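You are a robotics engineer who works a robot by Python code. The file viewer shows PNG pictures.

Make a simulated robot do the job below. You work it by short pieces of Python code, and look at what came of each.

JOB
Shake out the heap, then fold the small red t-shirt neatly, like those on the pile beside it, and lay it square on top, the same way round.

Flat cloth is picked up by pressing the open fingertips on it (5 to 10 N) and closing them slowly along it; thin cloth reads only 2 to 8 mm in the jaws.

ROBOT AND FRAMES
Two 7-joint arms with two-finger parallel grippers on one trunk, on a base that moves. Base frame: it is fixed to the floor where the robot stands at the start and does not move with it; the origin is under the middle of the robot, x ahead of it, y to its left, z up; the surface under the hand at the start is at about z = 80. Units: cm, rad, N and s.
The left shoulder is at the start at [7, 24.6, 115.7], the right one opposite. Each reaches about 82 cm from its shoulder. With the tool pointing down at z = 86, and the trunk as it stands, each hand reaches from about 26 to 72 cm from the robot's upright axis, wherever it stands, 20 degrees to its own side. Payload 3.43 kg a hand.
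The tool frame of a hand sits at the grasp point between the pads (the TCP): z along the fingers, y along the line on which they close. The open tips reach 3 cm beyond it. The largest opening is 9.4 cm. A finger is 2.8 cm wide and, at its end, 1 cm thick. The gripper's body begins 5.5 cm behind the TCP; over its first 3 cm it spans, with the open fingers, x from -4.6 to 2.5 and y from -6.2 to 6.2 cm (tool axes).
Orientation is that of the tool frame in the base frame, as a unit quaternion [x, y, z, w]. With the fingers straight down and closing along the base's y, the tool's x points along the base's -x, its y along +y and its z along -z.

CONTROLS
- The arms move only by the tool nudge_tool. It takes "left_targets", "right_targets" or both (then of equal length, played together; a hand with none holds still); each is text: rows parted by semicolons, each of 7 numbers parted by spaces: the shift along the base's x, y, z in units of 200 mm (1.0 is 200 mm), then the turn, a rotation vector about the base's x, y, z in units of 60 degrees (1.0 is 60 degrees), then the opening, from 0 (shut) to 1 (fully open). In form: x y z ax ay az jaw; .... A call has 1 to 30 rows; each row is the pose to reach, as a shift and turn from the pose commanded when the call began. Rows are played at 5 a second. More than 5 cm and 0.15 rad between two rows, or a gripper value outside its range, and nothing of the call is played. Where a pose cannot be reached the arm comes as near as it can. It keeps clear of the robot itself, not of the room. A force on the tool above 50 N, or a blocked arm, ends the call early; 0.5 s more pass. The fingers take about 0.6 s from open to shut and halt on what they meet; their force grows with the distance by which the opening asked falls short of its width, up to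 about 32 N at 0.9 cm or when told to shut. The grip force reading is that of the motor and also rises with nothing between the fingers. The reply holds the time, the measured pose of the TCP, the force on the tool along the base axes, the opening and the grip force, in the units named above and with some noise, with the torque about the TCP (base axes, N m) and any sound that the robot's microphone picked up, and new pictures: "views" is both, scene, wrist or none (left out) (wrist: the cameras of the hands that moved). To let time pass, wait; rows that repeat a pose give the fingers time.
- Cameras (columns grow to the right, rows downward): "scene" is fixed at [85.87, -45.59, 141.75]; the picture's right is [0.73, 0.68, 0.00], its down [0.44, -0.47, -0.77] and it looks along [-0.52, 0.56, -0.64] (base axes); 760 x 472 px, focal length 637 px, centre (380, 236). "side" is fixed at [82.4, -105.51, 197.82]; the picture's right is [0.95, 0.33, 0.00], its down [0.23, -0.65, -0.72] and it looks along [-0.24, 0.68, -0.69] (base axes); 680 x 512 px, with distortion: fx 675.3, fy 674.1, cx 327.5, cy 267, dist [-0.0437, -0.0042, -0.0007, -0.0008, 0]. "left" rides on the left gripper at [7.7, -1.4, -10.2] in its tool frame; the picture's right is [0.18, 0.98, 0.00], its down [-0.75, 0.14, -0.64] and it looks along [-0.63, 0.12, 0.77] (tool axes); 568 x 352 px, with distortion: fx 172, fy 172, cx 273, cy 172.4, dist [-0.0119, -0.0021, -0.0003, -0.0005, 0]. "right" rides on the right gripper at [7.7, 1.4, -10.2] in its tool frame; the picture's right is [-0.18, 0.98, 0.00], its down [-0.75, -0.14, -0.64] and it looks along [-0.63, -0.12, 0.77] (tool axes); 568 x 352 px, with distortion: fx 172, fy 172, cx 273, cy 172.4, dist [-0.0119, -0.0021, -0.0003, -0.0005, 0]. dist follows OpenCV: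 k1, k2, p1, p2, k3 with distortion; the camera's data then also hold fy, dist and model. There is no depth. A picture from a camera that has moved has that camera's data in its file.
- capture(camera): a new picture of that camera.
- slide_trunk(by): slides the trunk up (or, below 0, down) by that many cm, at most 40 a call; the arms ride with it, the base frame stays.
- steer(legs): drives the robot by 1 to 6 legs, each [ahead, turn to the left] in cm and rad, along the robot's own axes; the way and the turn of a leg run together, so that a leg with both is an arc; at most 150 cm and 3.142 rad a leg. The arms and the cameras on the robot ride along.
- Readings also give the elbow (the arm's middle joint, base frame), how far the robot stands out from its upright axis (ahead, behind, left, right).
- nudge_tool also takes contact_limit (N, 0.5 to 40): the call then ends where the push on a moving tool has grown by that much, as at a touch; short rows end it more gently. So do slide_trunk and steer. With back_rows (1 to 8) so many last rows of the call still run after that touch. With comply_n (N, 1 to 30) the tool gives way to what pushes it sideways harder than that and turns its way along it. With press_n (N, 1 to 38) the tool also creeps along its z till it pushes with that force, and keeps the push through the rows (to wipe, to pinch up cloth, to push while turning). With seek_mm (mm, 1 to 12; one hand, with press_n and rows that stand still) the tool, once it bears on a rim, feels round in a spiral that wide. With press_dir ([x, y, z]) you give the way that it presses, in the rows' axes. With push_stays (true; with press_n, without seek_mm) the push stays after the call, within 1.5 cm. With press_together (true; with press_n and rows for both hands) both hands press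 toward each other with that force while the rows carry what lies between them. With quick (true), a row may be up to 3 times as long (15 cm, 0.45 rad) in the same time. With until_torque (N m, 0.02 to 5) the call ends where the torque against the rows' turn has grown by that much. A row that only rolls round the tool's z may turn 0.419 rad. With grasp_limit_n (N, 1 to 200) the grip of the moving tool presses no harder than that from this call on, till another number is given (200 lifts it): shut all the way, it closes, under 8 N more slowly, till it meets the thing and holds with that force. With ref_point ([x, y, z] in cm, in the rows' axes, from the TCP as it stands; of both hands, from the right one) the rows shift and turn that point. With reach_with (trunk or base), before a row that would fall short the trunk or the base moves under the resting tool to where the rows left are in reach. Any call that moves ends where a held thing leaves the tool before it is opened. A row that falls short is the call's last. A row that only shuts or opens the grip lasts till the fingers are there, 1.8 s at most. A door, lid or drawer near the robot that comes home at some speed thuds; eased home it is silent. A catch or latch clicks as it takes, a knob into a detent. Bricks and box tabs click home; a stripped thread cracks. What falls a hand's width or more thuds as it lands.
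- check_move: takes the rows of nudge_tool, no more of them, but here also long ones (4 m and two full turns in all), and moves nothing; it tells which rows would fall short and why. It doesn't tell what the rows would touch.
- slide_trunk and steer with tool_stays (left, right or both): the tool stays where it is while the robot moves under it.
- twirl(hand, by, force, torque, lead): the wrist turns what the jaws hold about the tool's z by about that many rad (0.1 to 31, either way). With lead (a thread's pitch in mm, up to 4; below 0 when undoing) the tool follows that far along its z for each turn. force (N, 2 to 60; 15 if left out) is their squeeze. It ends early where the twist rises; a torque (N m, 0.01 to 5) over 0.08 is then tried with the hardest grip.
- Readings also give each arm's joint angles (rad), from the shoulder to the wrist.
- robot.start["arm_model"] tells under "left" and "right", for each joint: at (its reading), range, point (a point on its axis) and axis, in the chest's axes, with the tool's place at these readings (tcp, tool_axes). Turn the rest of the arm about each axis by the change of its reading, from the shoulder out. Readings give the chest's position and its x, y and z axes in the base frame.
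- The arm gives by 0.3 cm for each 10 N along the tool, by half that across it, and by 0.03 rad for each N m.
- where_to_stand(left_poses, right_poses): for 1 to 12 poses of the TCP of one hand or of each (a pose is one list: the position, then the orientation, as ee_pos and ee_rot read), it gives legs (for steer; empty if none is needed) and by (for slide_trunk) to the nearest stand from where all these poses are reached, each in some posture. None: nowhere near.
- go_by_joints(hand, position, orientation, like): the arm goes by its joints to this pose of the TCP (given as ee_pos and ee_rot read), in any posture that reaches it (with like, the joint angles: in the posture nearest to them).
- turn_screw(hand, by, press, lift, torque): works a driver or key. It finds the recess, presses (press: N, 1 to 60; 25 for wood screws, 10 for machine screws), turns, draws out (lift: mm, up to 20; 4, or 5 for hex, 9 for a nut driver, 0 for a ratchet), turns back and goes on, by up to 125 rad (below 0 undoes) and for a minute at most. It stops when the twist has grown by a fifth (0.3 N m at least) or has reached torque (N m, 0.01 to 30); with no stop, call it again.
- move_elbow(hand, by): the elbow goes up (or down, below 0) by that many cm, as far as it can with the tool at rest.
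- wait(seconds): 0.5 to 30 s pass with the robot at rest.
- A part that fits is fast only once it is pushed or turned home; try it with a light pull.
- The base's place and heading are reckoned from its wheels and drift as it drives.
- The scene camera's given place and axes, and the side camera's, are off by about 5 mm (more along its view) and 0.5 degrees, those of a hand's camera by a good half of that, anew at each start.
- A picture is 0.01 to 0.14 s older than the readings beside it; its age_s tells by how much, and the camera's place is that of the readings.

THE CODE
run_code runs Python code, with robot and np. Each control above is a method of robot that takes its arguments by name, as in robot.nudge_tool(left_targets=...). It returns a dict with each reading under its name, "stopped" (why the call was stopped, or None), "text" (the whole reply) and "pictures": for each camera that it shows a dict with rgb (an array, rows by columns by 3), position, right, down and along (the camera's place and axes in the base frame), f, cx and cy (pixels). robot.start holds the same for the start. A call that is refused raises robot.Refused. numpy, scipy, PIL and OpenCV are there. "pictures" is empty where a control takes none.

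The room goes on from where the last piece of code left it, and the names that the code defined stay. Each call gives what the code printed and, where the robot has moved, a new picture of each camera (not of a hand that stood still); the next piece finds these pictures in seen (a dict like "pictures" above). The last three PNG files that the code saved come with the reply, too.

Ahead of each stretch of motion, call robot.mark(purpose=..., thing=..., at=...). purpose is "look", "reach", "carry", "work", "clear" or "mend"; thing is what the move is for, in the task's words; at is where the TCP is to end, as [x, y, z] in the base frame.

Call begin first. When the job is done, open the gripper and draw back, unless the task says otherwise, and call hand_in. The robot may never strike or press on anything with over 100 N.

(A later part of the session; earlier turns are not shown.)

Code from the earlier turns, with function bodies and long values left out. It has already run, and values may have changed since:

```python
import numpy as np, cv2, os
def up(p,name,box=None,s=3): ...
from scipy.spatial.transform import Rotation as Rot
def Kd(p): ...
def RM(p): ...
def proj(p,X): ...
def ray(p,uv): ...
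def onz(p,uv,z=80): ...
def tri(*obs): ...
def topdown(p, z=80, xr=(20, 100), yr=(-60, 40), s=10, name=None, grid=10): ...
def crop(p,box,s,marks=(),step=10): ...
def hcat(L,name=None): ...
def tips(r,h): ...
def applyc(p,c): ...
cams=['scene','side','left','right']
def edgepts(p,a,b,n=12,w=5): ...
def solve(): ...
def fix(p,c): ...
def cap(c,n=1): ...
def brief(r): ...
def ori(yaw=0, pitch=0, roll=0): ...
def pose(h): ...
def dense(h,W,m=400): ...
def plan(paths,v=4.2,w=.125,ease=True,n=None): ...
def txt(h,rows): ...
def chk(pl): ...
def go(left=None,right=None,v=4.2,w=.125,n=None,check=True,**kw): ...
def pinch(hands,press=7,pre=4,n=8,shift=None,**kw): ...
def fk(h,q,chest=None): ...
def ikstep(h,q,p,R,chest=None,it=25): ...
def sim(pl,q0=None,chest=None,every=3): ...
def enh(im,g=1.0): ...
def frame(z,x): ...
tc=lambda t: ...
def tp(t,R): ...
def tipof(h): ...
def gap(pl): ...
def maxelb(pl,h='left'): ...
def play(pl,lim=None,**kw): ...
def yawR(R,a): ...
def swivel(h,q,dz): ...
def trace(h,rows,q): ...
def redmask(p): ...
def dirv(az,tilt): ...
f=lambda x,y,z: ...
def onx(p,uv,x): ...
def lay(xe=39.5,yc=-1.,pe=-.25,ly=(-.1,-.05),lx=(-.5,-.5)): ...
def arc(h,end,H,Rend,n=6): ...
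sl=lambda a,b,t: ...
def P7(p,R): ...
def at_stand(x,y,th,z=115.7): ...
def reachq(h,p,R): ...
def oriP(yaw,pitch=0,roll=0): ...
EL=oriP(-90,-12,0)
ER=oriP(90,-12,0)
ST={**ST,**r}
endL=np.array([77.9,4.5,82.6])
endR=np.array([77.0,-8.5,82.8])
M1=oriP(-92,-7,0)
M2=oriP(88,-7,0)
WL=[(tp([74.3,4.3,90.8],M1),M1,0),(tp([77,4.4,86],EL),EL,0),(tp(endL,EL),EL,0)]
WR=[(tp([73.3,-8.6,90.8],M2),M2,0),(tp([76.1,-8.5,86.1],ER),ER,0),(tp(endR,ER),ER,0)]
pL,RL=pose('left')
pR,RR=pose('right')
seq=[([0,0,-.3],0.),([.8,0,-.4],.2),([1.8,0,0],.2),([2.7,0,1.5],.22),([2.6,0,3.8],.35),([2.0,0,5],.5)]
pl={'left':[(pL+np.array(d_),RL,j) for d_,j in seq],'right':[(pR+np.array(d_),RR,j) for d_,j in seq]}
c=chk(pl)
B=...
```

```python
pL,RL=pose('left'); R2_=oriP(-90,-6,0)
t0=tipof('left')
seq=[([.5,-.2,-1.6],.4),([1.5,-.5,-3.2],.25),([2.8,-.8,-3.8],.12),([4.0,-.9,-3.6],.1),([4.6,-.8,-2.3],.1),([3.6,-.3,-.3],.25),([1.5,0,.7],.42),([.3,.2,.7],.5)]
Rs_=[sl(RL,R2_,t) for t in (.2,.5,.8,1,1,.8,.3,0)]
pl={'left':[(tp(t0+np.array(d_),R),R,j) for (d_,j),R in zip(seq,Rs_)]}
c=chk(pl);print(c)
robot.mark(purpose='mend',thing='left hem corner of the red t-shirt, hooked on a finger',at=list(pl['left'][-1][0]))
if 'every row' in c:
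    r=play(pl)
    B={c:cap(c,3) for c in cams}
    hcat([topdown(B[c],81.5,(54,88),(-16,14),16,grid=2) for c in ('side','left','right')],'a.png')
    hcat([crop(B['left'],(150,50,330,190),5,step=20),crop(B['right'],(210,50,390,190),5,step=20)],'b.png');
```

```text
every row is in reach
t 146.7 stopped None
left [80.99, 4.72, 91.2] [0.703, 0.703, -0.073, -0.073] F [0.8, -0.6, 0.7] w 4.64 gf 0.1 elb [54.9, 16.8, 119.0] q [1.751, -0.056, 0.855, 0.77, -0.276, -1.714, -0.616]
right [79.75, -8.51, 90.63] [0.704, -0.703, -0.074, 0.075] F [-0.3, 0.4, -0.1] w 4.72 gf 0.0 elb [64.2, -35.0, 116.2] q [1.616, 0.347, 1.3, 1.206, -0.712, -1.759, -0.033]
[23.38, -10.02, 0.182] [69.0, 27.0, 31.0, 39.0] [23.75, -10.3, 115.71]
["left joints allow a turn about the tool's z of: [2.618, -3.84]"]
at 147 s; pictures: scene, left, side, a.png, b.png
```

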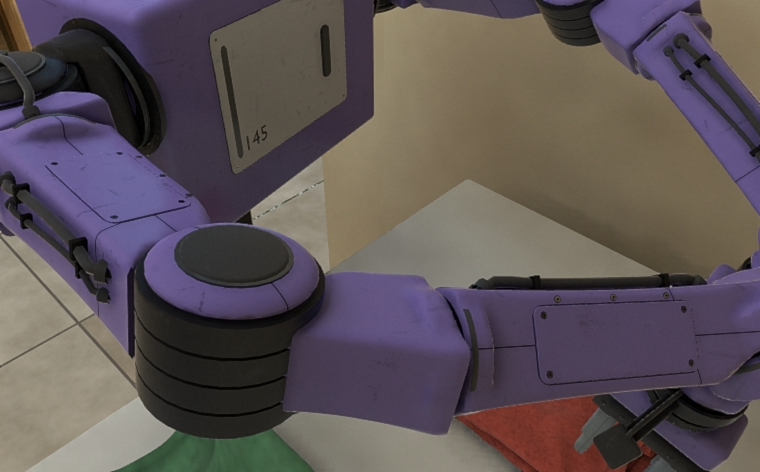

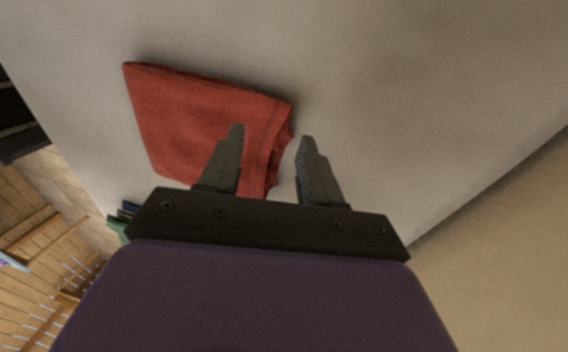

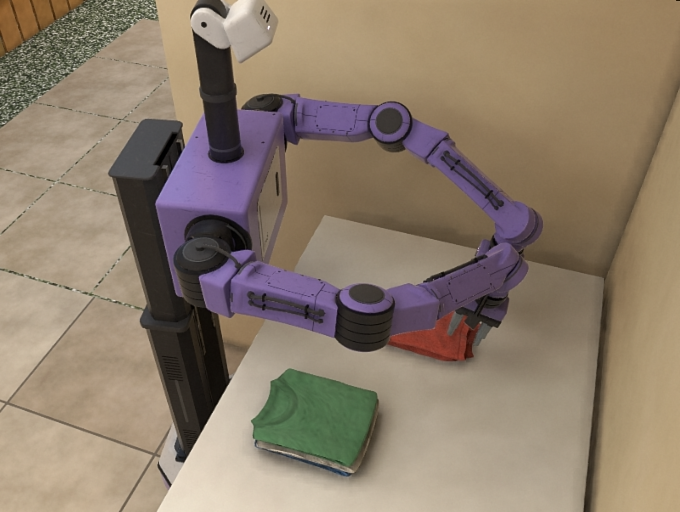

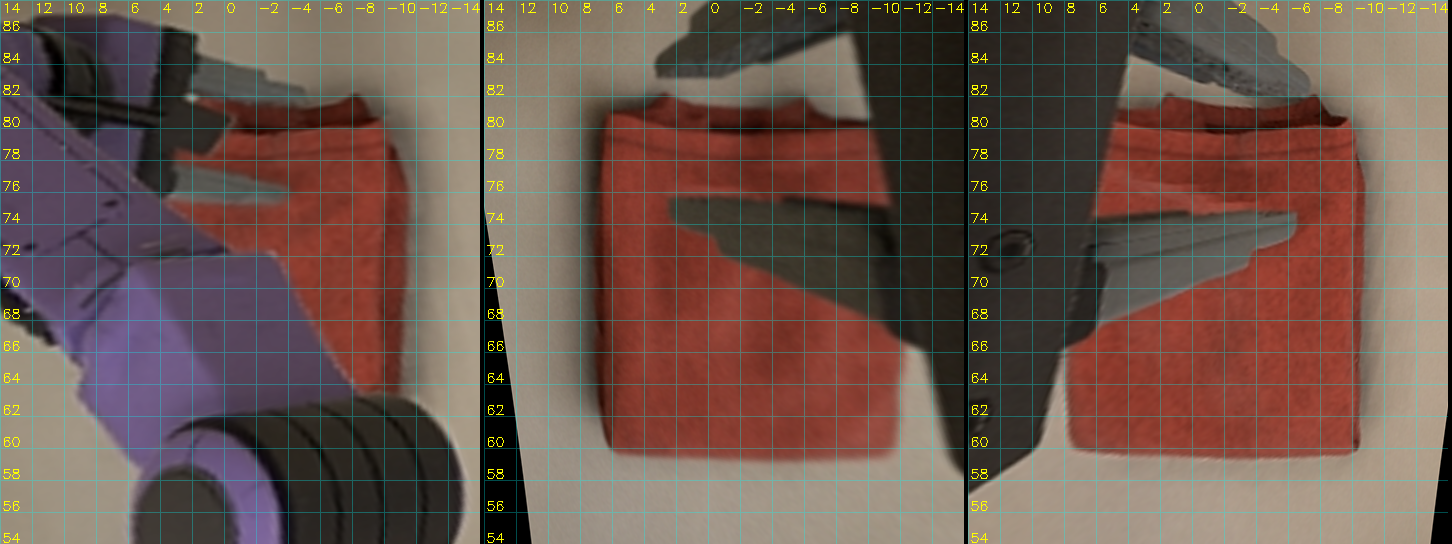

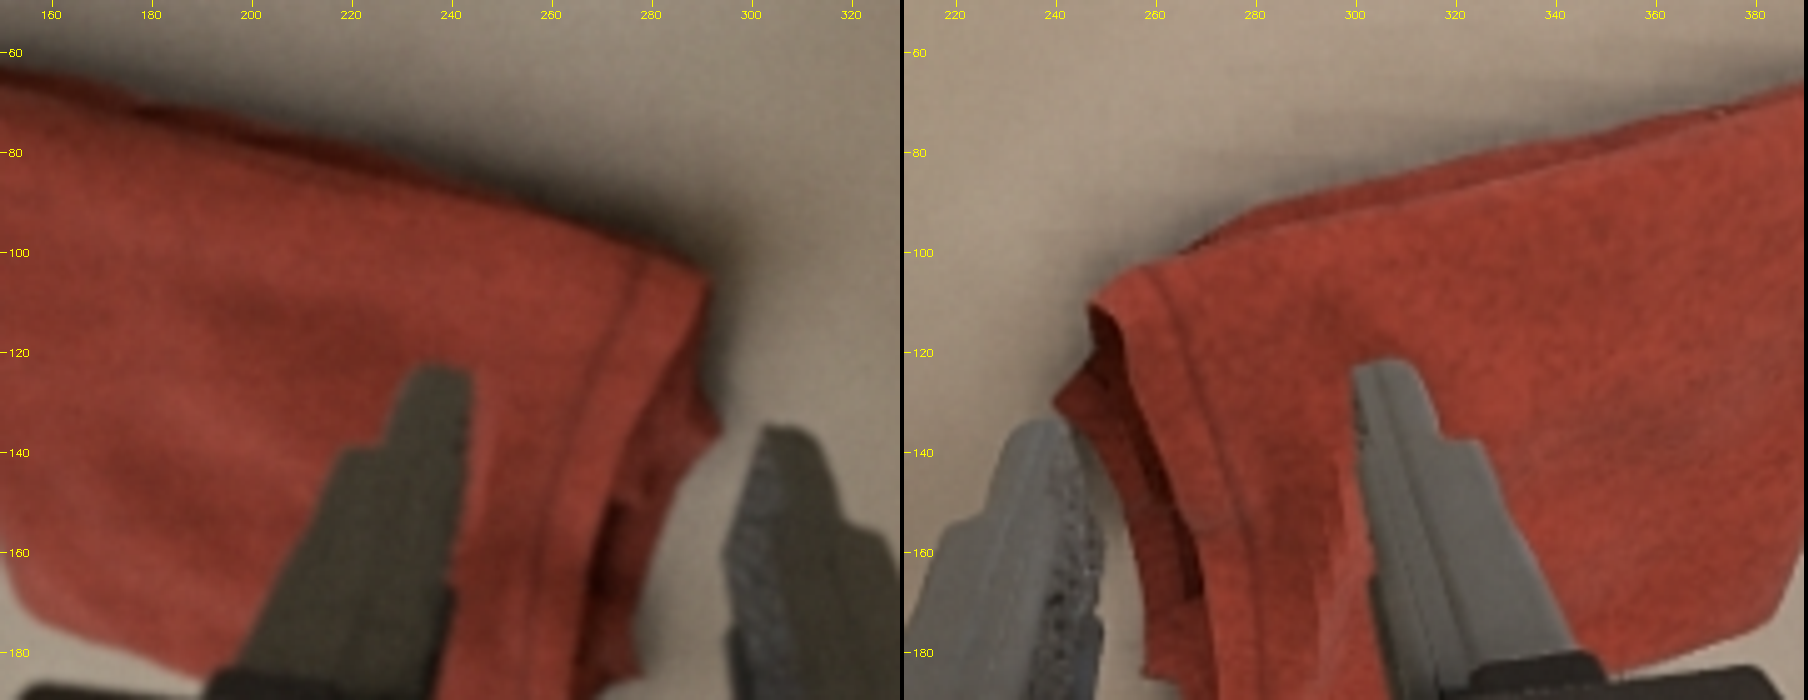

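```python
GL=oriP(-90,-15,0); GR=oriP(90,-12,0)
tl=np.array([79.7,4.7,81.3]); tr=np.array([79.6,-8.4,81.3])
pl=plan({'left':[(tp(tl+[.2,0,3],GL),GL,.42),(tp(tl,GL),GL,.42)],'right':[(tp(tr+[.2,0,3],GR),GR,.56),(tp(tr,GR),GR,.56)]},v=2)
c=chk(pl);print(c)
robot.mark(purpose='reach',thing='shoulder corners of the folded red t-shirt',at=list(tp(tl,GL)))
if 'every row' in c:
    r=play(pl)
    B={c:cap(c,2) for c in cams}
    hcat([crop(B['left'],(200,80,340,200),6,step=20),crop(B['right'],(200,80,340,200),6,step=20)],'b.png');
```

```text
every row is in reach
t 148.4 stopped None
left [80.44, 4.69, 84.16] [0.701, 0.701, -0.093, -0.094] F [0.9, -0.2, 0.9] w 4.0 gf 0.0 elb [55.0, 14.2, 113.2] q [1.555, -0.147, 0.812, 0.545, -0.271, -1.731, -0.688]
right [80.22, -8.42, 84.27] [0.704, -0.702, -0.074, 0.076] F [-0.7, 0.5, -0.3] w 5.32 gf 0.0 elb [64.1, -33.5, 112.5] q [1.487, 0.295, 1.302, 1.096, -0.822, -1.672, -0.122]
[23.38, -10.02, 0.182] [70.0, 27.0, 31.0, 38.0] [23.75, -10.29, 115.66]
["left joints allow a turn about the tool's z of: [2.443, -3.84]", "right joints allow a turn about the tool's z of: [3.84, -2.967]"]
at 148 s; pictures: scene, right, left, side, b.png
```

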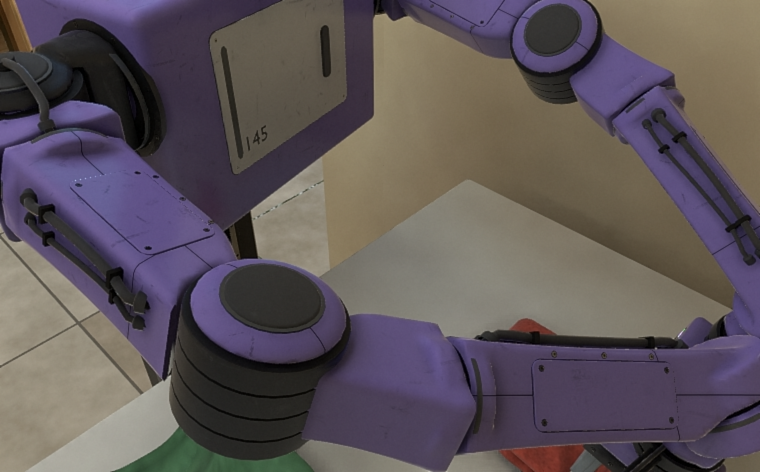

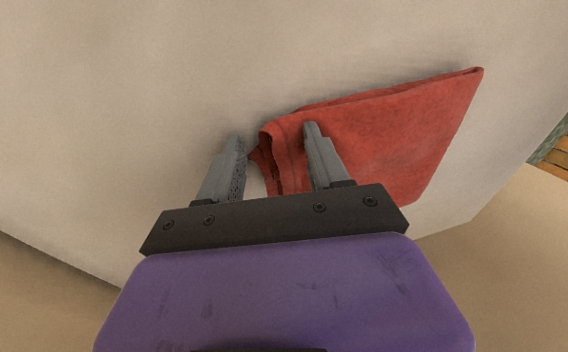

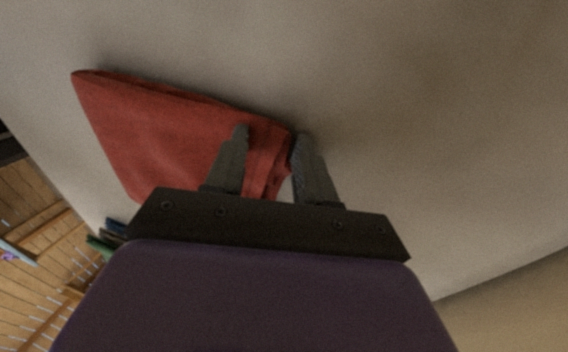

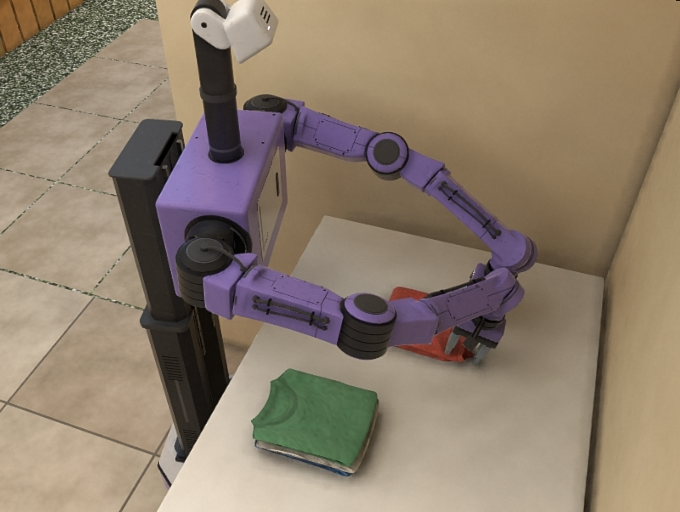

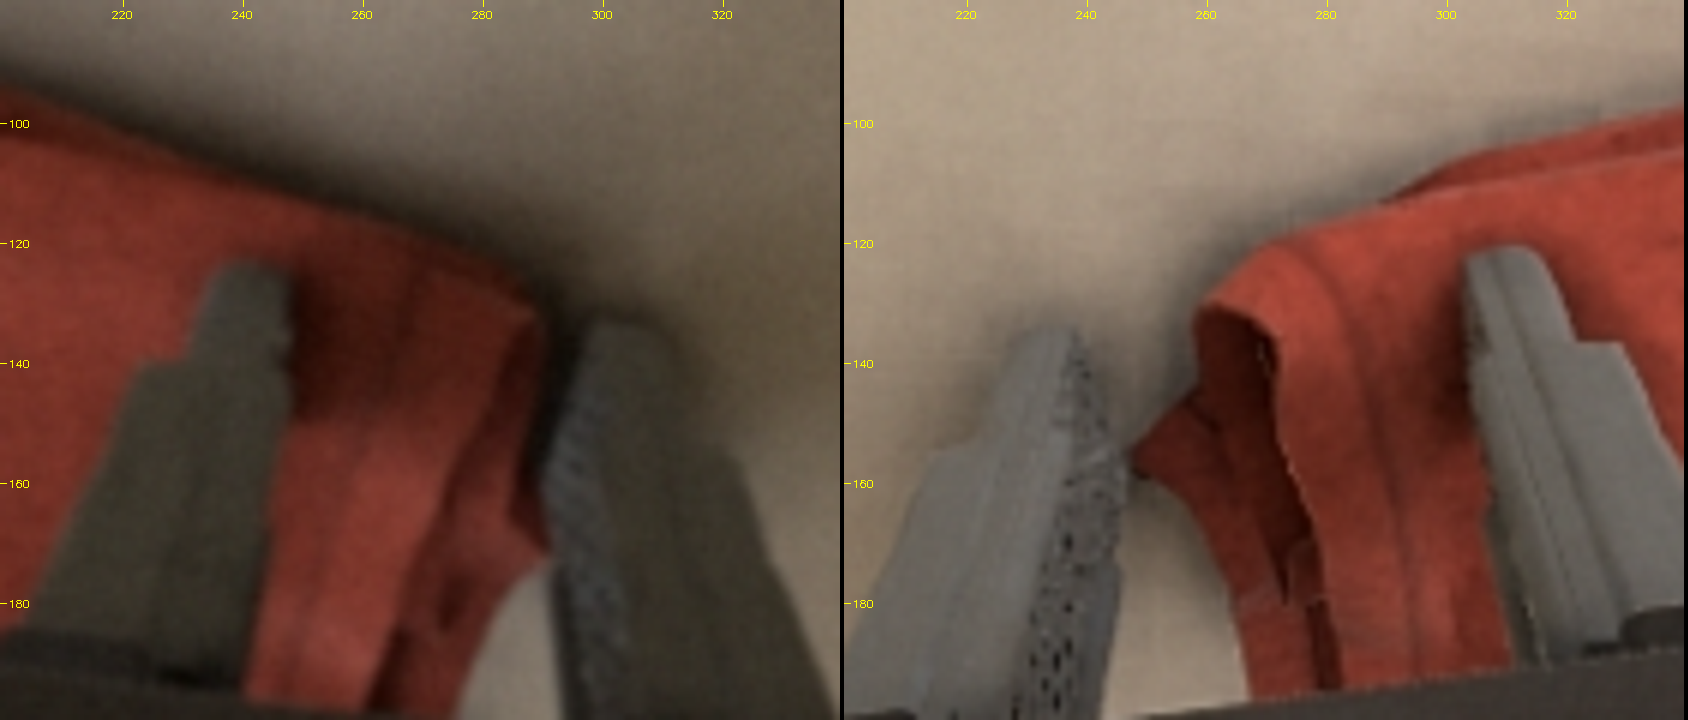

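```python
r=pinch(['left','right'],8,pre=4,n=6,shift={'left':[-1.6,0,.1],'right':[-2.2,0,.1]})
print(tipof('left'),tipof('right'))
B={c:cap(c,2) for c in cams}
hcat([crop(B['left'],(210,80,340,200),6,step=20),crop(B['right'],(200,80,330,200),6,step=20),crop(B['side'],(430,320,490,375),9)],'b.png');
```

```text
t 151.1 stopped None
left [78.63, 4.73, 83.67] [0.701, 0.701, -0.095, -0.09] F [2.6, 0.1, 7.1] w 0.64 gf 25.8 elb [55.1, 16.5, 115.2] q [1.628, -0.07, 0.794, 0.763, -0.309, -1.609, -0.67]
right [77.85, -8.32, 83.67] [-0.703, 0.704, 0.072, -0.07] F [1.4, 1.3, 7.5] w 0.68 gf 20.1 elb [64.1, -34.9, 112.9] q [1.504, 0.342, 1.267, 1.232, -0.862, -1.602, -0.065]
[23.39, -10.02, 0.182] [68.0, 27.0, 31.0, 39.0] [23.65, -10.28, 115.65]
["left joints allow a turn about the tool's z of: [2.618, -4.014]", "right joints allow a turn about the tool's z of: [3.84, -3.142]"]
[77.85183319  4.70896846 80.7727575 ] [77.25056945 -8.31113119 80.73050951]
at 151 s; pictures: scene, right, left, side
```

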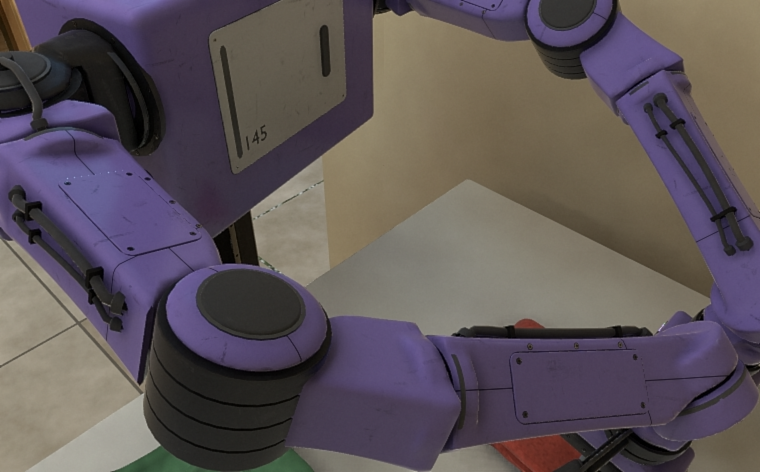

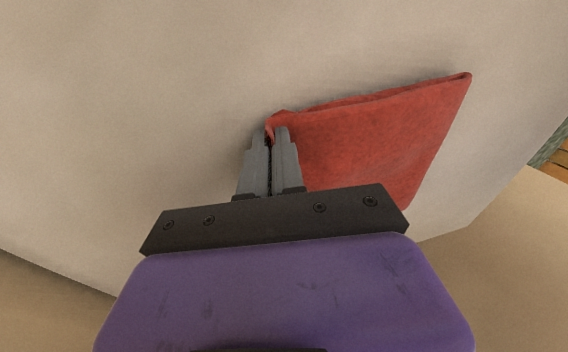

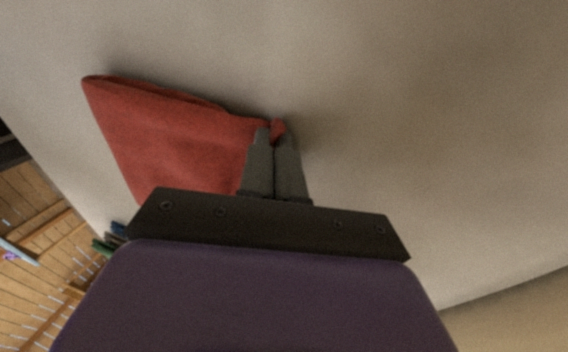

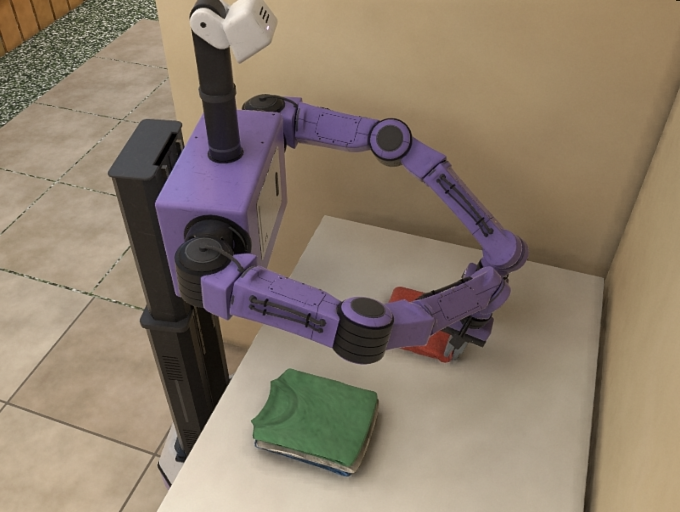

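View /workdir/runs/start0/b.png

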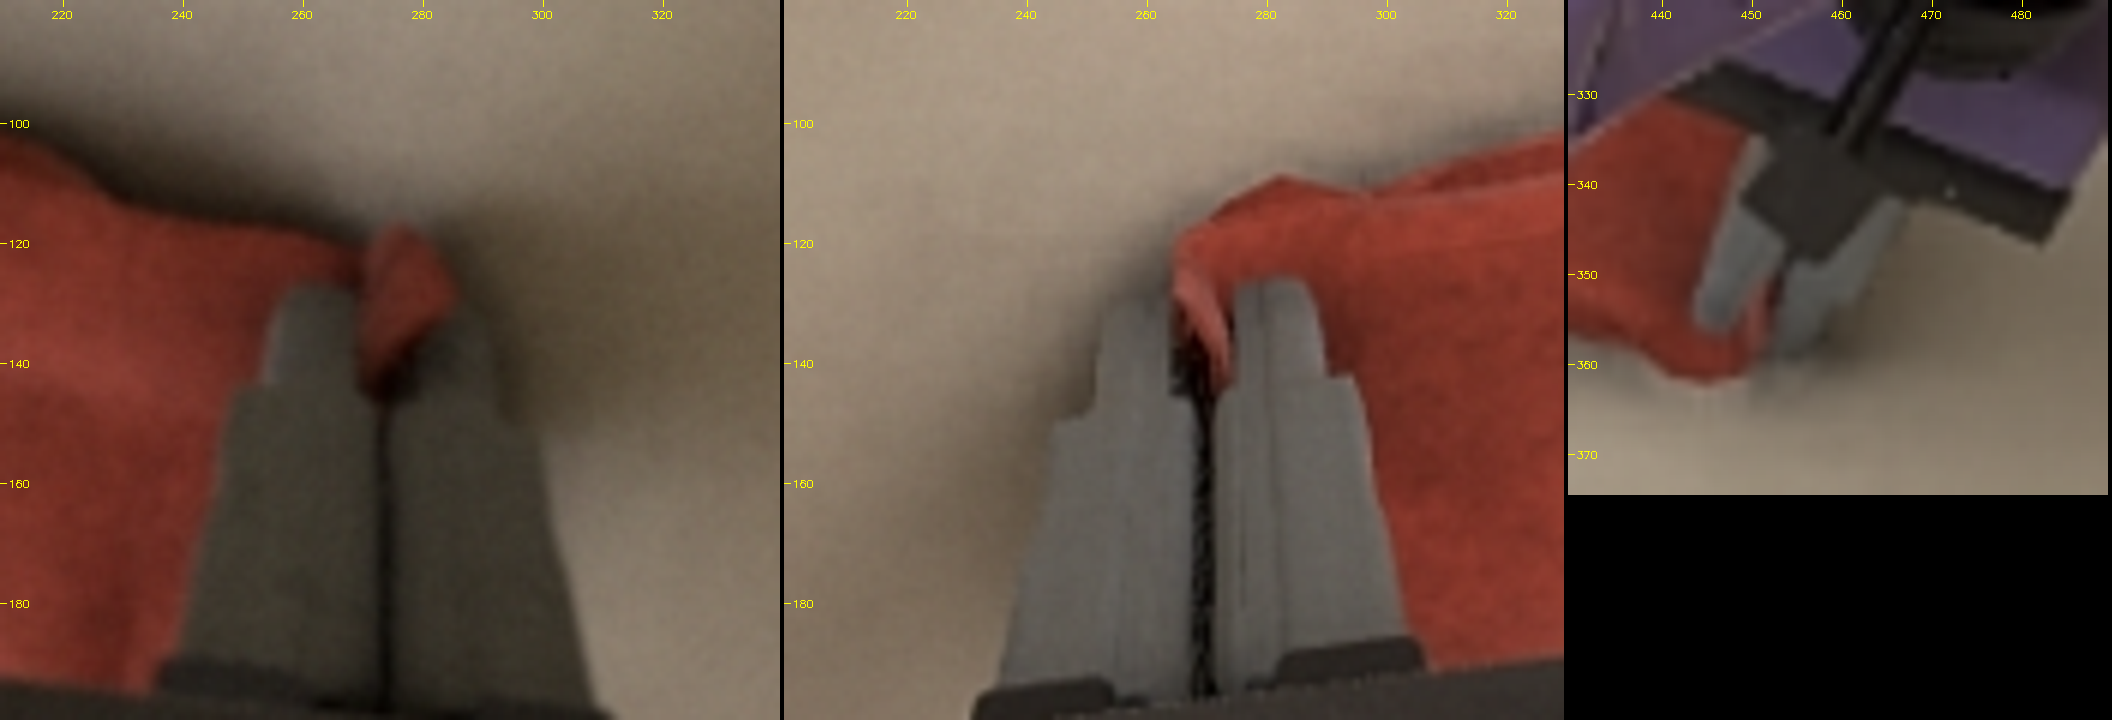

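```python
tL0=tipof('left');tR0=tipof('right')
def both(d,pitch,dy=0.):
    L=oriP(-90,pitch);R=oriP(90,pitch)
    return (tp(tL0+np.array(d)+[0,dy,0],L),L,0),(tp(tR0+np.array(d)-[0,dy,0],R),R,0)
def two(seq,**kw):
    Z=[both(*s) for s in seq]; return plan({'left':[z[0] for z in Z],'right':[z[1] for z in Z]},**kw)
robot.mark(purpose='carry',thing='the folded red t-shirt, to the pile',at=[47.5,-29.4,89])
pl=two([([-.6,0,4],-13),([-3,0,9.5],-10,.1)],v=2.4); r=play(pl)
B={c:cap(c,2) for c in cams}
hcat([crop(B['left'],(150,50,340,200),4,step=20),crop(B['right'],(200,50,390,200),4,step=20)],'b.png');
```

```text
t 153.0 stopped None
left [75.38, 4.8, 92.94] [0.703, 0.706, -0.062, -0.066] F [0.3, -0.6, 0.6] w 0.56 gf 24.7 elb [52.8, 20.9, 125.5] q [1.984, 0.094, 0.794, 1.262, -0.34, -1.47, -0.553]
right [74.7, -8.49, 92.82] [-0.703, 0.705, 0.062, -0.067] F [-0.1, 0.9, -0.5] w 0.52 gf 32.4 elb [63.8, -37.9, 118.6] q [1.709, 0.447, 1.274, 1.501, -0.738, -1.703, 0.126]
[23.38, -10.02, 0.182] [63.0, 27.0, 33.0, 42.0] [23.77, -10.28, 115.72]
["left joints allow a turn about the tool's z of: [3.316, -2.967]", "right joints allow a turn about the tool's z of: [3.84, -3.84]"]
at 153 s; pictures: scene, right, left, side, b.png
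```

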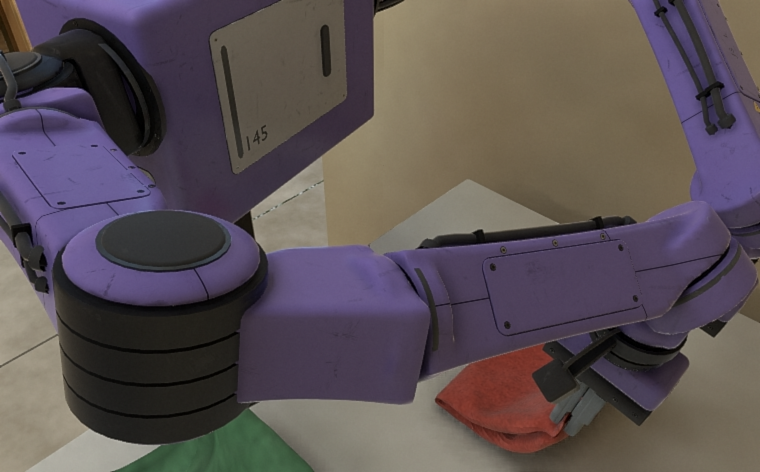

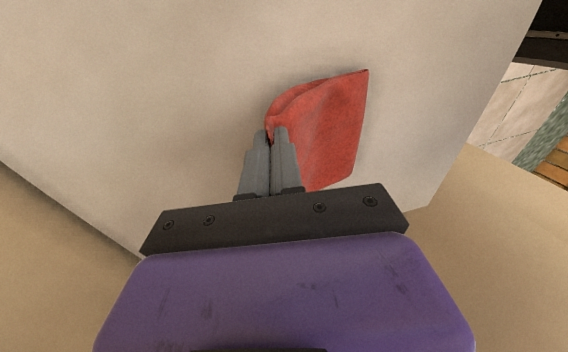

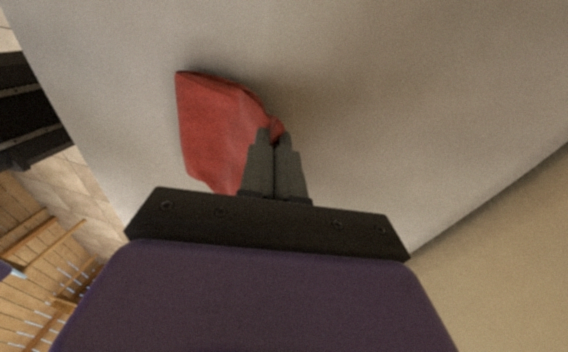

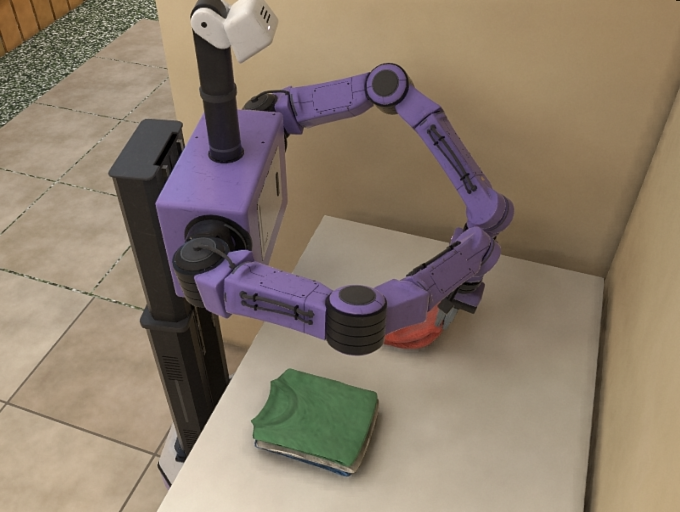

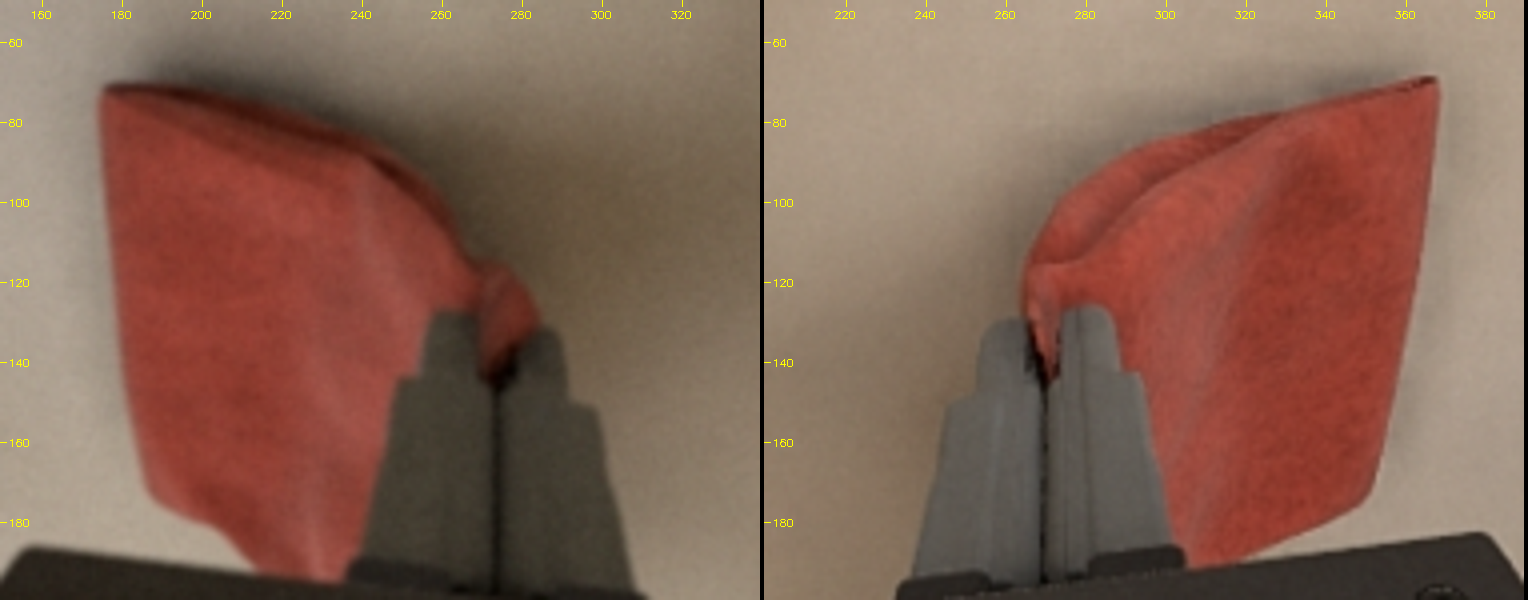

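```python
pl=two([([-8,-.5,15.5],-6,.1),([-13,-2,20.5],-2,.1),([-14,-5,27],0,.1)],v=2.8); c=chk(pl); print(c,maxelb(pl))
if 'every row' in c: r=play(pl)
```

```text
every row is in reach 25.02278471857234
t 155.6 stopped None
left [63.78, -0.18, 110.73] [0.708, 0.706, -0.001, -0.001] F [0.4, 0.3, 0.0] w 0.56 gf 24.5 elb [41.9, 23.7, 138.6] q [2.557, 0.269, 0.955, 1.819, -0.234, -1.464, -0.269]
right [63.28, -13.38, 110.78] [0.708, -0.706, -0.002, 0.0] F [-0.3, 0.1, -0.3] w 0.52 gf 32.3 elb [57.4, -46.5, 129.0] q [2.197, 0.735, 1.361, 2.072, -0.461, -1.878, 0.496]
[23.38, -10.02, 0.182] [47.0, 27.0, 37.0, 49.0] [23.75, -10.27, 115.77]
["left joints allow a turn about the tool's z of: [4.014, -3.84]", "right joints allow a turn about the tool's z of: [3.316, -4.363]"]
at 156 s; pictures: scene, right, left, side
```

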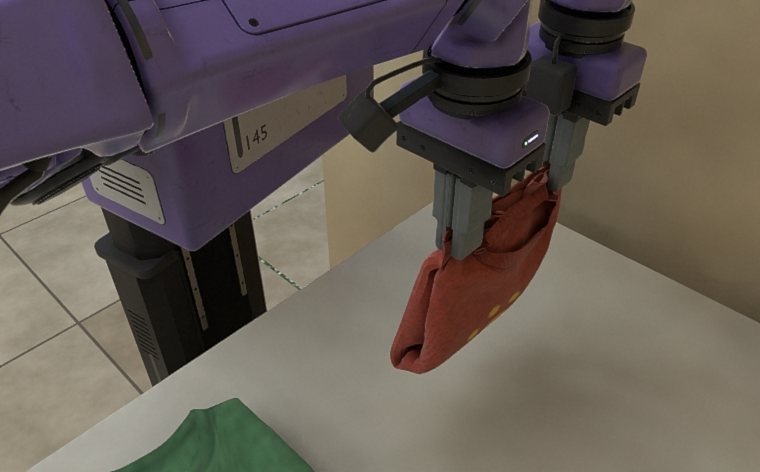

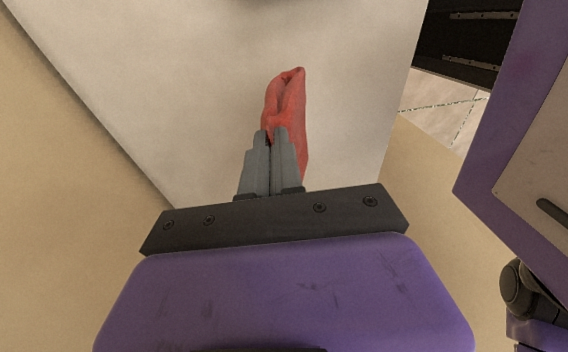

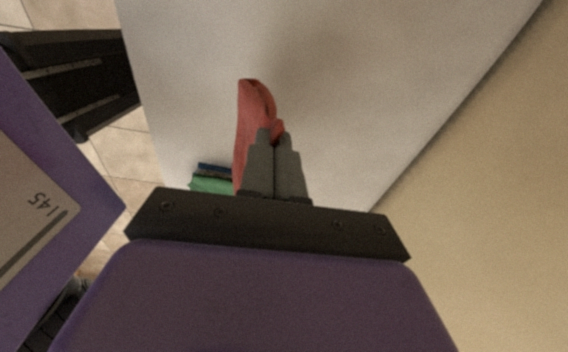

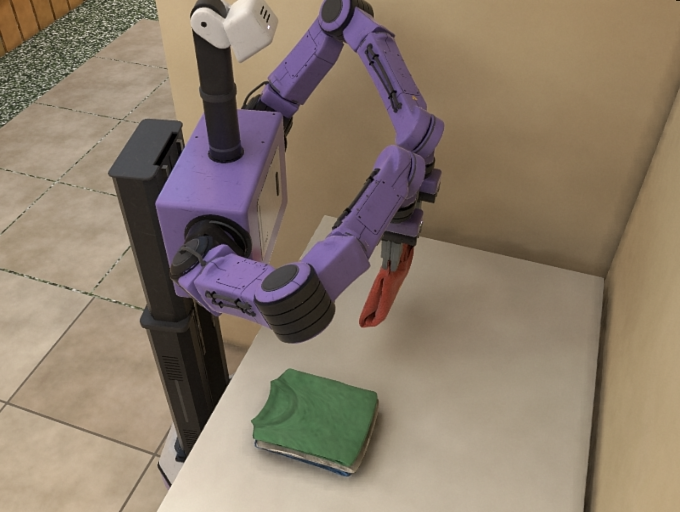

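```python
B={c:cap(c,1) for c in cams}
print('bottom R',tri((B['scene'],(392,366)),(B['side'],(360,325)),(B['right'],(301,67))))
r=robot.steer(legs=[[-4,-0.5]]); ST={**ST,**r}; brief(r); print(tipof('left'),tipof('right'))
B={c:cap(c,2) for c in cams}
hcat([topdown(B[c],85.3,(38,72),(-52,-20),16,grid=2) for c in ('side','left','right')],'a.png')
hcat([crop(B['scene'],(250,100,520,440),3,np.vstack([proj(B['scene'],tips(ST,'left')),proj(B['scene'],tips(ST,'right'))]),20)],'b.png');
```

```text
bottom R (array([ 58.4 , -15.61,  90.8 ]), [0.19, 0.19, 0.0])
t 160.3 stopped None
left [59.69, -20.74, 110.79] [0.863, 0.506, 0.003, -0.001] F [0.5, -0.5, 0.4] w 0.56 gf 24.9 elb [52.1, 10.7, 138.7] q [2.562, 0.265, 0.955, 1.822, -0.237, -1.461, -0.265]
right [52.88, -31.99, 110.76] [-0.51, 0.86, 0.002, 0.002] F [-0.2, -0.2, -0.2] w 0.52 gf 31.7 elb [31.7, -58.1, 129.0] q [2.197, 0.733, 1.361, 2.073, -0.463, -1.874, 0.494]
[19.9, -9.73, -0.322] [47.0, 27.0, 37.0, 49.0] [19.81, -10.12, 115.77]
[ 59.70248782 -20.72572563 107.79005995] [ 52.88420123 -31.9735552  107.76004801]
at 161 s; pictures: scene, right, left, side, a.png, b.png
```

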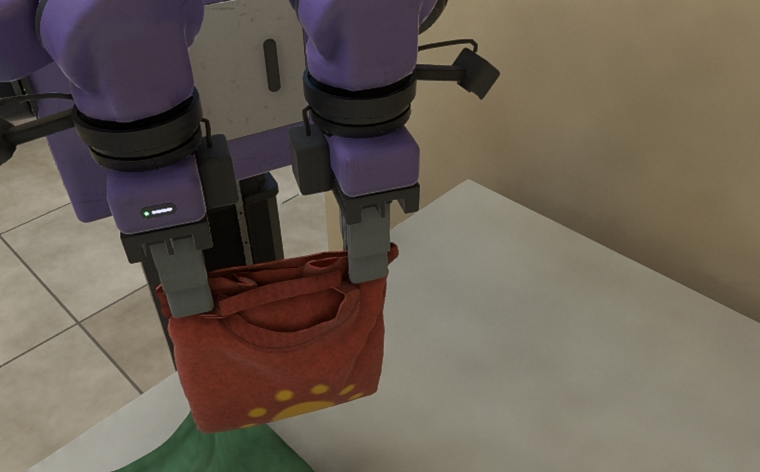

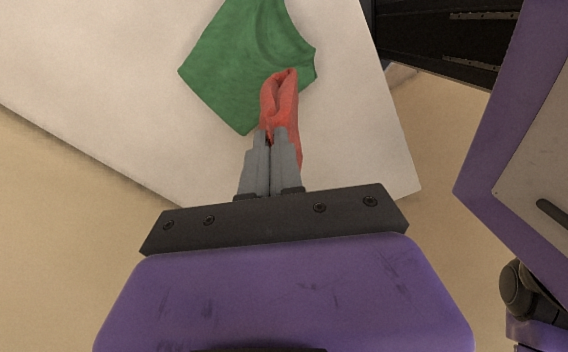

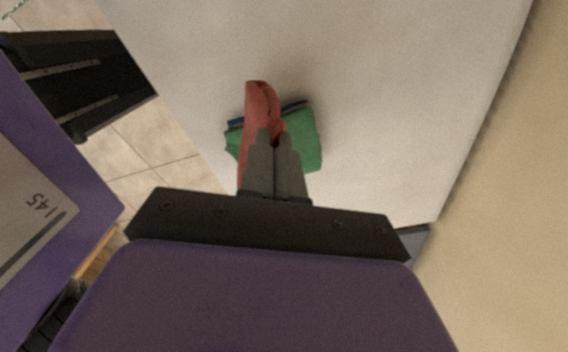

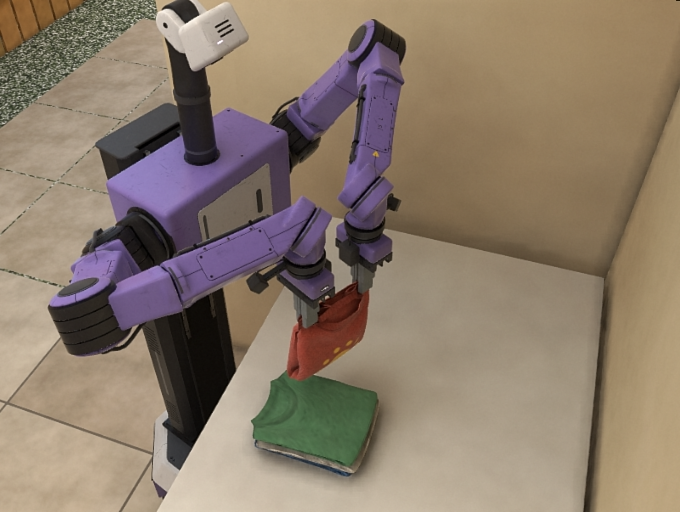

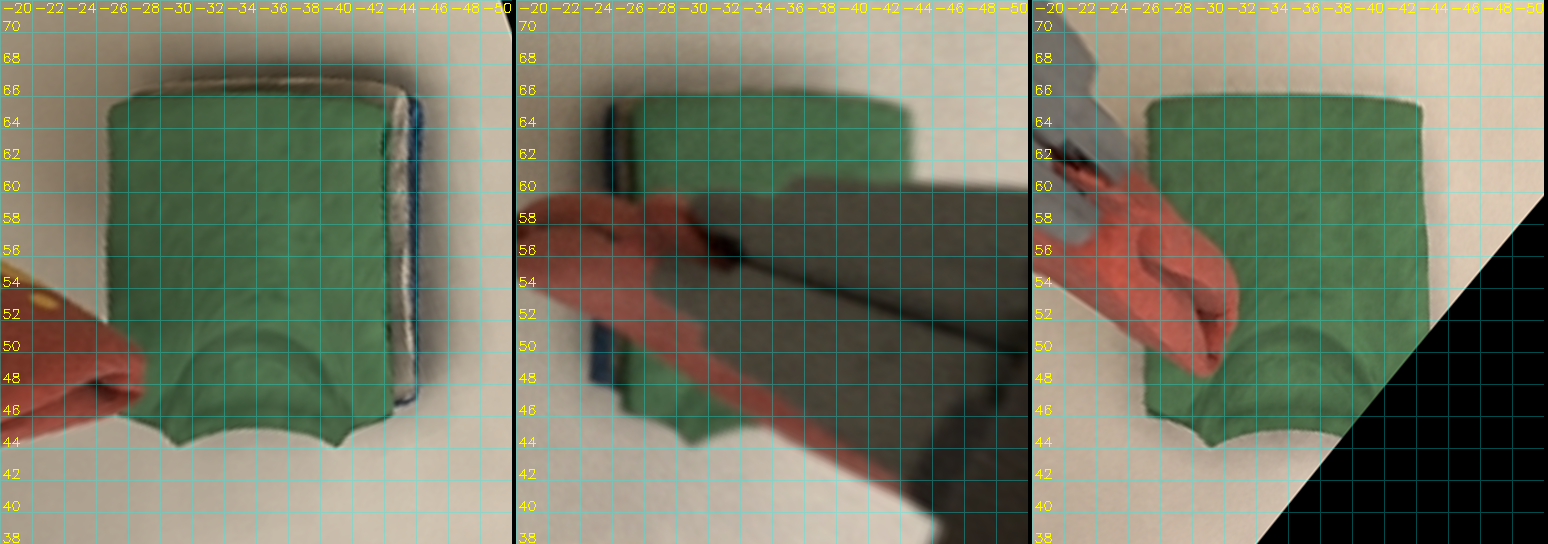

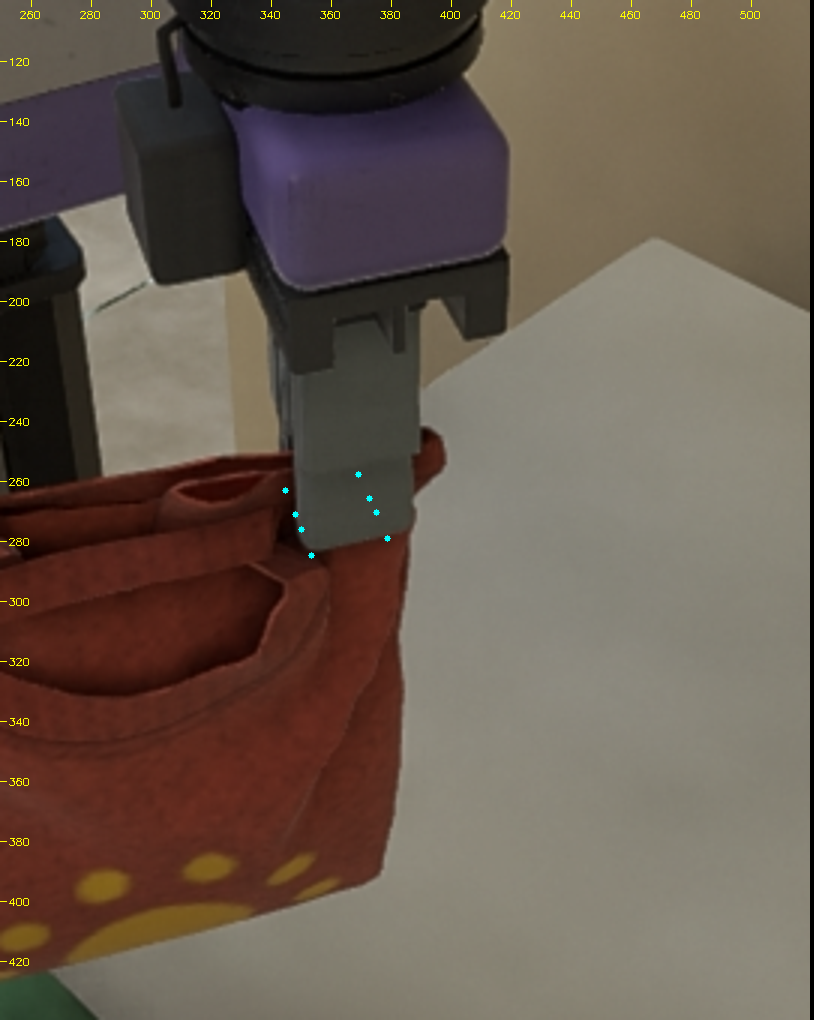

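```python
YC=-35.95; HW=6.6
def pair(x,z,pitch,yaw=0,yc=None,dx=0.,dz=0.):
    yc=YC if yc is None else yc; Z=Rot.from_euler('z',yaw,degrees=True); c=np.array([x,yc,z])
    L=Z*oriP(-90,pitch);R=Z*oriP(90,pitch)
    return (tp(c+Z.apply([-dx/2,HW,dz/2]),L),L,0),(tp(c+Z.apply([dx/2,-HW,-dz/2]),R),R,0)
def two(Z,**kw): return plan({'left':[z[0] for z in Z],'right':[z[1] for z in Z]},**kw)
pl=two([pair(61,107.3,15,-13,-32,-.2,.2),pair(64,106,32,0,None,0,.4)],v=2,w=.08); c=chk(pl); print(c,maxelb(pl),gap(pl))
pl2=two([pair(64,106,32,0,None,0,.4),pair(60,100,34),pair(52,93,34),pair(48.3,87.5,34,dx=.6)]); print(chk(pl2)); sim(pl2,every=5)
```

```text
every row is in reach 10.216167004484893 [13.1, 13.1, 13.2, 13.2, 13.2, 13.2, 13.2, 13.2, 13.2, 13.2, 13.2]
right hand would fall short: row 11, 12, 13, 14 (row 11: joint 4 at its end (1 is at the shoulder); short by 3.0 cm and 0.0 rad; the last pose is in reach with the trunk moved by 10.0 cm; with reach_with the robot looks for a place from which the rows are in reach)
left 0 [ 60. -22. 111.] elb [ 52.   9. 139.] q [ 2.57  0.22  0.95  1.79 -0.27 -1.43 -0.23] err 0.0
left 5 [ 62. -29. 109.] elb [ 44.  -0. 141.] q [ 2.73 -0.19  0.84  1.71 -0.49 -1.11  0.26] err 0.0
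left 10 [ 51. -29.  97.] elb [ 47.  -6. 136.] q [ 2.49 -0.35  1.07  1.91 -0.98 -1.23  1.09] err 0.0
left 13 [ 46. -29.  90.] elb [ 54.  -9. 125.] q [ 1.97 -0.35  1.14  1.88 -1.21 -1.69  1.49] err 0.0
right 0 [ 55. -34. 111.] elb [ 32. -58. 128.] q [ 2.16  0.75  1.37  2.03 -0.54 -1.88  0.41] err 0.0
right 5 [ 62. -42. 109.] elb [ 28. -63. 121.] q [ 1.89  1.02  1.53  2.09 -1.19 -1.6  -0.24] err 0.0
right 10 [ 51. -43.  97.] elb [ 20. -65. 115.] q [ 1.53  1.32  1.5   2.38 -1.65 -1.3  -0.38] err 4.6
right 13 [ 47. -43.  90.] elb [ 16. -64. 112.] q [ 1.07  1.41  1.64  2.38 -2.   -1.08 -0.45] err 6.6
at 161 s; pictures: scene, side
```

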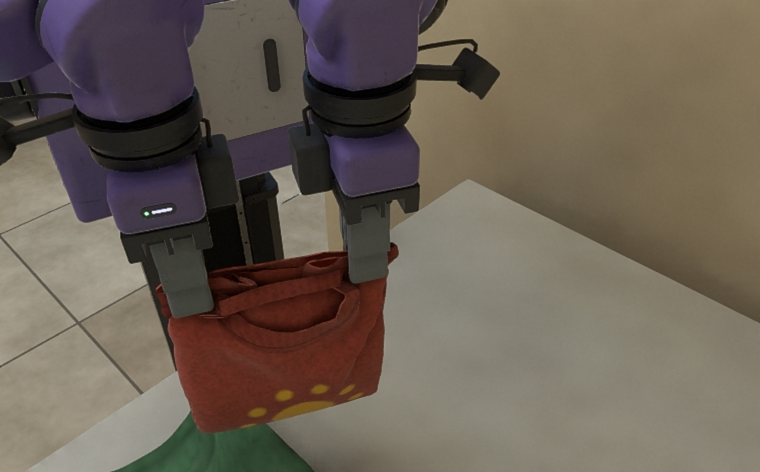

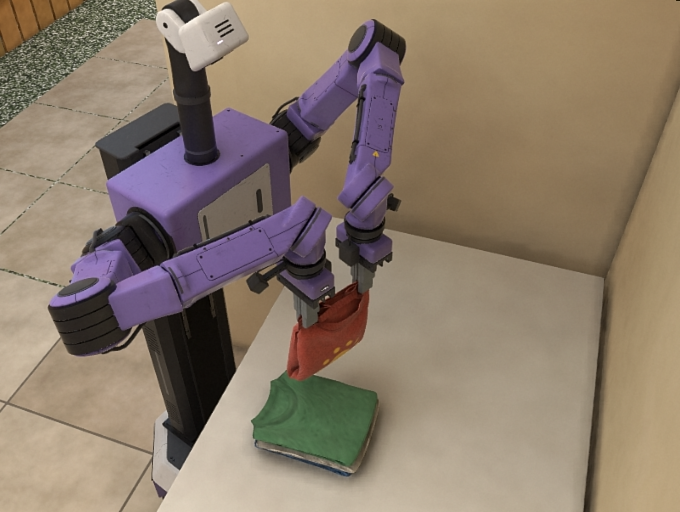

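```python
ST_keep=dict(ST); cx,cy,_=ST['chest position']; th=ST['robot x, y, heading'][2]
pl2=two([pair(64,106,32,0,None,0,.4),pair(60,100,34),pair(52,93,34),pair(48.3,87.5,34,dx=.6),pair(44,87.5,30,dx=.6)])
for back,z in [(0,115.7),(0,125.7),(8,115.7),(12,115.7),(5,125.7)]:
    at_stand(cx-back*np.cos(th),cy-back*np.sin(th),th,z); s=''
    for h in ('left','right'):
        q,e=reachq(h,*pose(h)); E,er,Q=trace(h,pl2[h],q); s+=' | %s err %.1f q4max %.2f q2min %.2f elb %s'%(h,er,Q[:,3].max(),Q[:,1].min(),E[-1].round(0))
    print(back,z,s)
ST=dict(ST_keep)
```

```text
0 115.7  | left err 0.0 q4max 1.91 q2min -0.35 elb [ 54.  -9. 122.] | right err 8.7 q4max 2.38 q2min 0.74 elb [ 14. -64. 113.]
0 125.7  | left err 0.0 q4max 1.89 q2min -0.35 elb [ 55.  -9. 121.] | right err 2.4 q4max 2.45 q2min 0.76 elb [ 15. -64. 122.]
8 115.7  | left err 0.0 q4max 1.77 q2min -0.35 elb [ 45.  -6. 127.] | right err 1.0 q4max 2.45 q2min 0.62 elb [  8. -62. 114.]
12 115.7  | left err 0.0 q4max 1.68 q2min -0.35 elb [ 41.  -4. 127.] | right err 0.0 q4max 2.36 q2min 0.55 elb [  6. -61. 114.]
5 125.7  | left err 0.0 q4max 1.71 q2min -0.35 elb [ 51.  -7. 125.] | right err 0.0 q4max 2.40 q2min 0.70 elb [ 12. -63. 122.]
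at 161 s; pictures: none, as the robot has not moved
```

```python
r=play(pl)
r=robot.steer(legs=[[-11,0]],tool_stays='both'); ST={**ST,**r}; brief(r); print(tipof('left'),tipof('right'))
B={c:cap(c,2) for c in cams}
hcat([topdown(B[c],85.3,(38,76),(-52,-20),16,grid=2) for c in ('side','left','right')],'a.png')
hcat([crop(B['left'],(190,20,350,180),4,step=20),crop(B['right'],(190,20,350,180),4,step=20),crop(B['side'],(300,320,420,480),4,step=20)],'b.png');
```

```text
t 163.4 stopped None
left [62.49, -29.37, 108.72] [0.68, 0.679, 0.194, 0.196] F [0.7, 1.1, 0.3] w 0.56 gf 23.8 elb [44.8, -0.5, 140.3] q [2.702, -0.188, 0.881, 1.726, -0.623, -1.147, 0.457]
right [62.48, -42.55, 108.29] [-0.678, 0.682, -0.197, 0.193] F [1.1, -1.3, -0.6] w 0.48 gf 31.8 elb [26.4, -63.3, 120.7] q [1.878, 1.063, 1.508, 2.142, -1.297, -1.506, -0.319]
[19.9, -9.73, -0.322] [54.0, 27.0, 31.0, 55.0] [19.88, -10.1, 115.81]
["left joints allow a turn about the tool's z of: [4.363, -0.698]", "right joints allow a turn about the tool's z of: [3.316, -2.618]"]
t 166.8 stopped None
left [62.25, -29.28, 108.68] [0.679, 0.68, 0.194, 0.196] F [0.2, 1.0, 0.3] w 0.56 gf 24.0 elb [39.7, 0.2, 135.3] q [2.424, -0.23, 0.77, 1.318, -0.648, -1.222, 0.257]
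right [62.3, -42.46, 108.3] [-0.678, 0.681, -0.197, 0.193] F [-0.1, -0.8, -1.5] w 0.48 gf 32.3 elb [22.4, -57.2, 120.3] q [1.784, 0.826, 1.543, 1.688, -1.307, -1.435, -0.565]
[9.11, -6.46, -0.317] [65.0, 27.0, 31.0, 51.0] [9.24, -6.64, 115.78]
[ 63.84084256 -29.28698754 106.13654347] [ 63.89078462 -42.47982785 105.75657492]
at 168 s; pictures: scene, right, left, side, a.png, b.png
```

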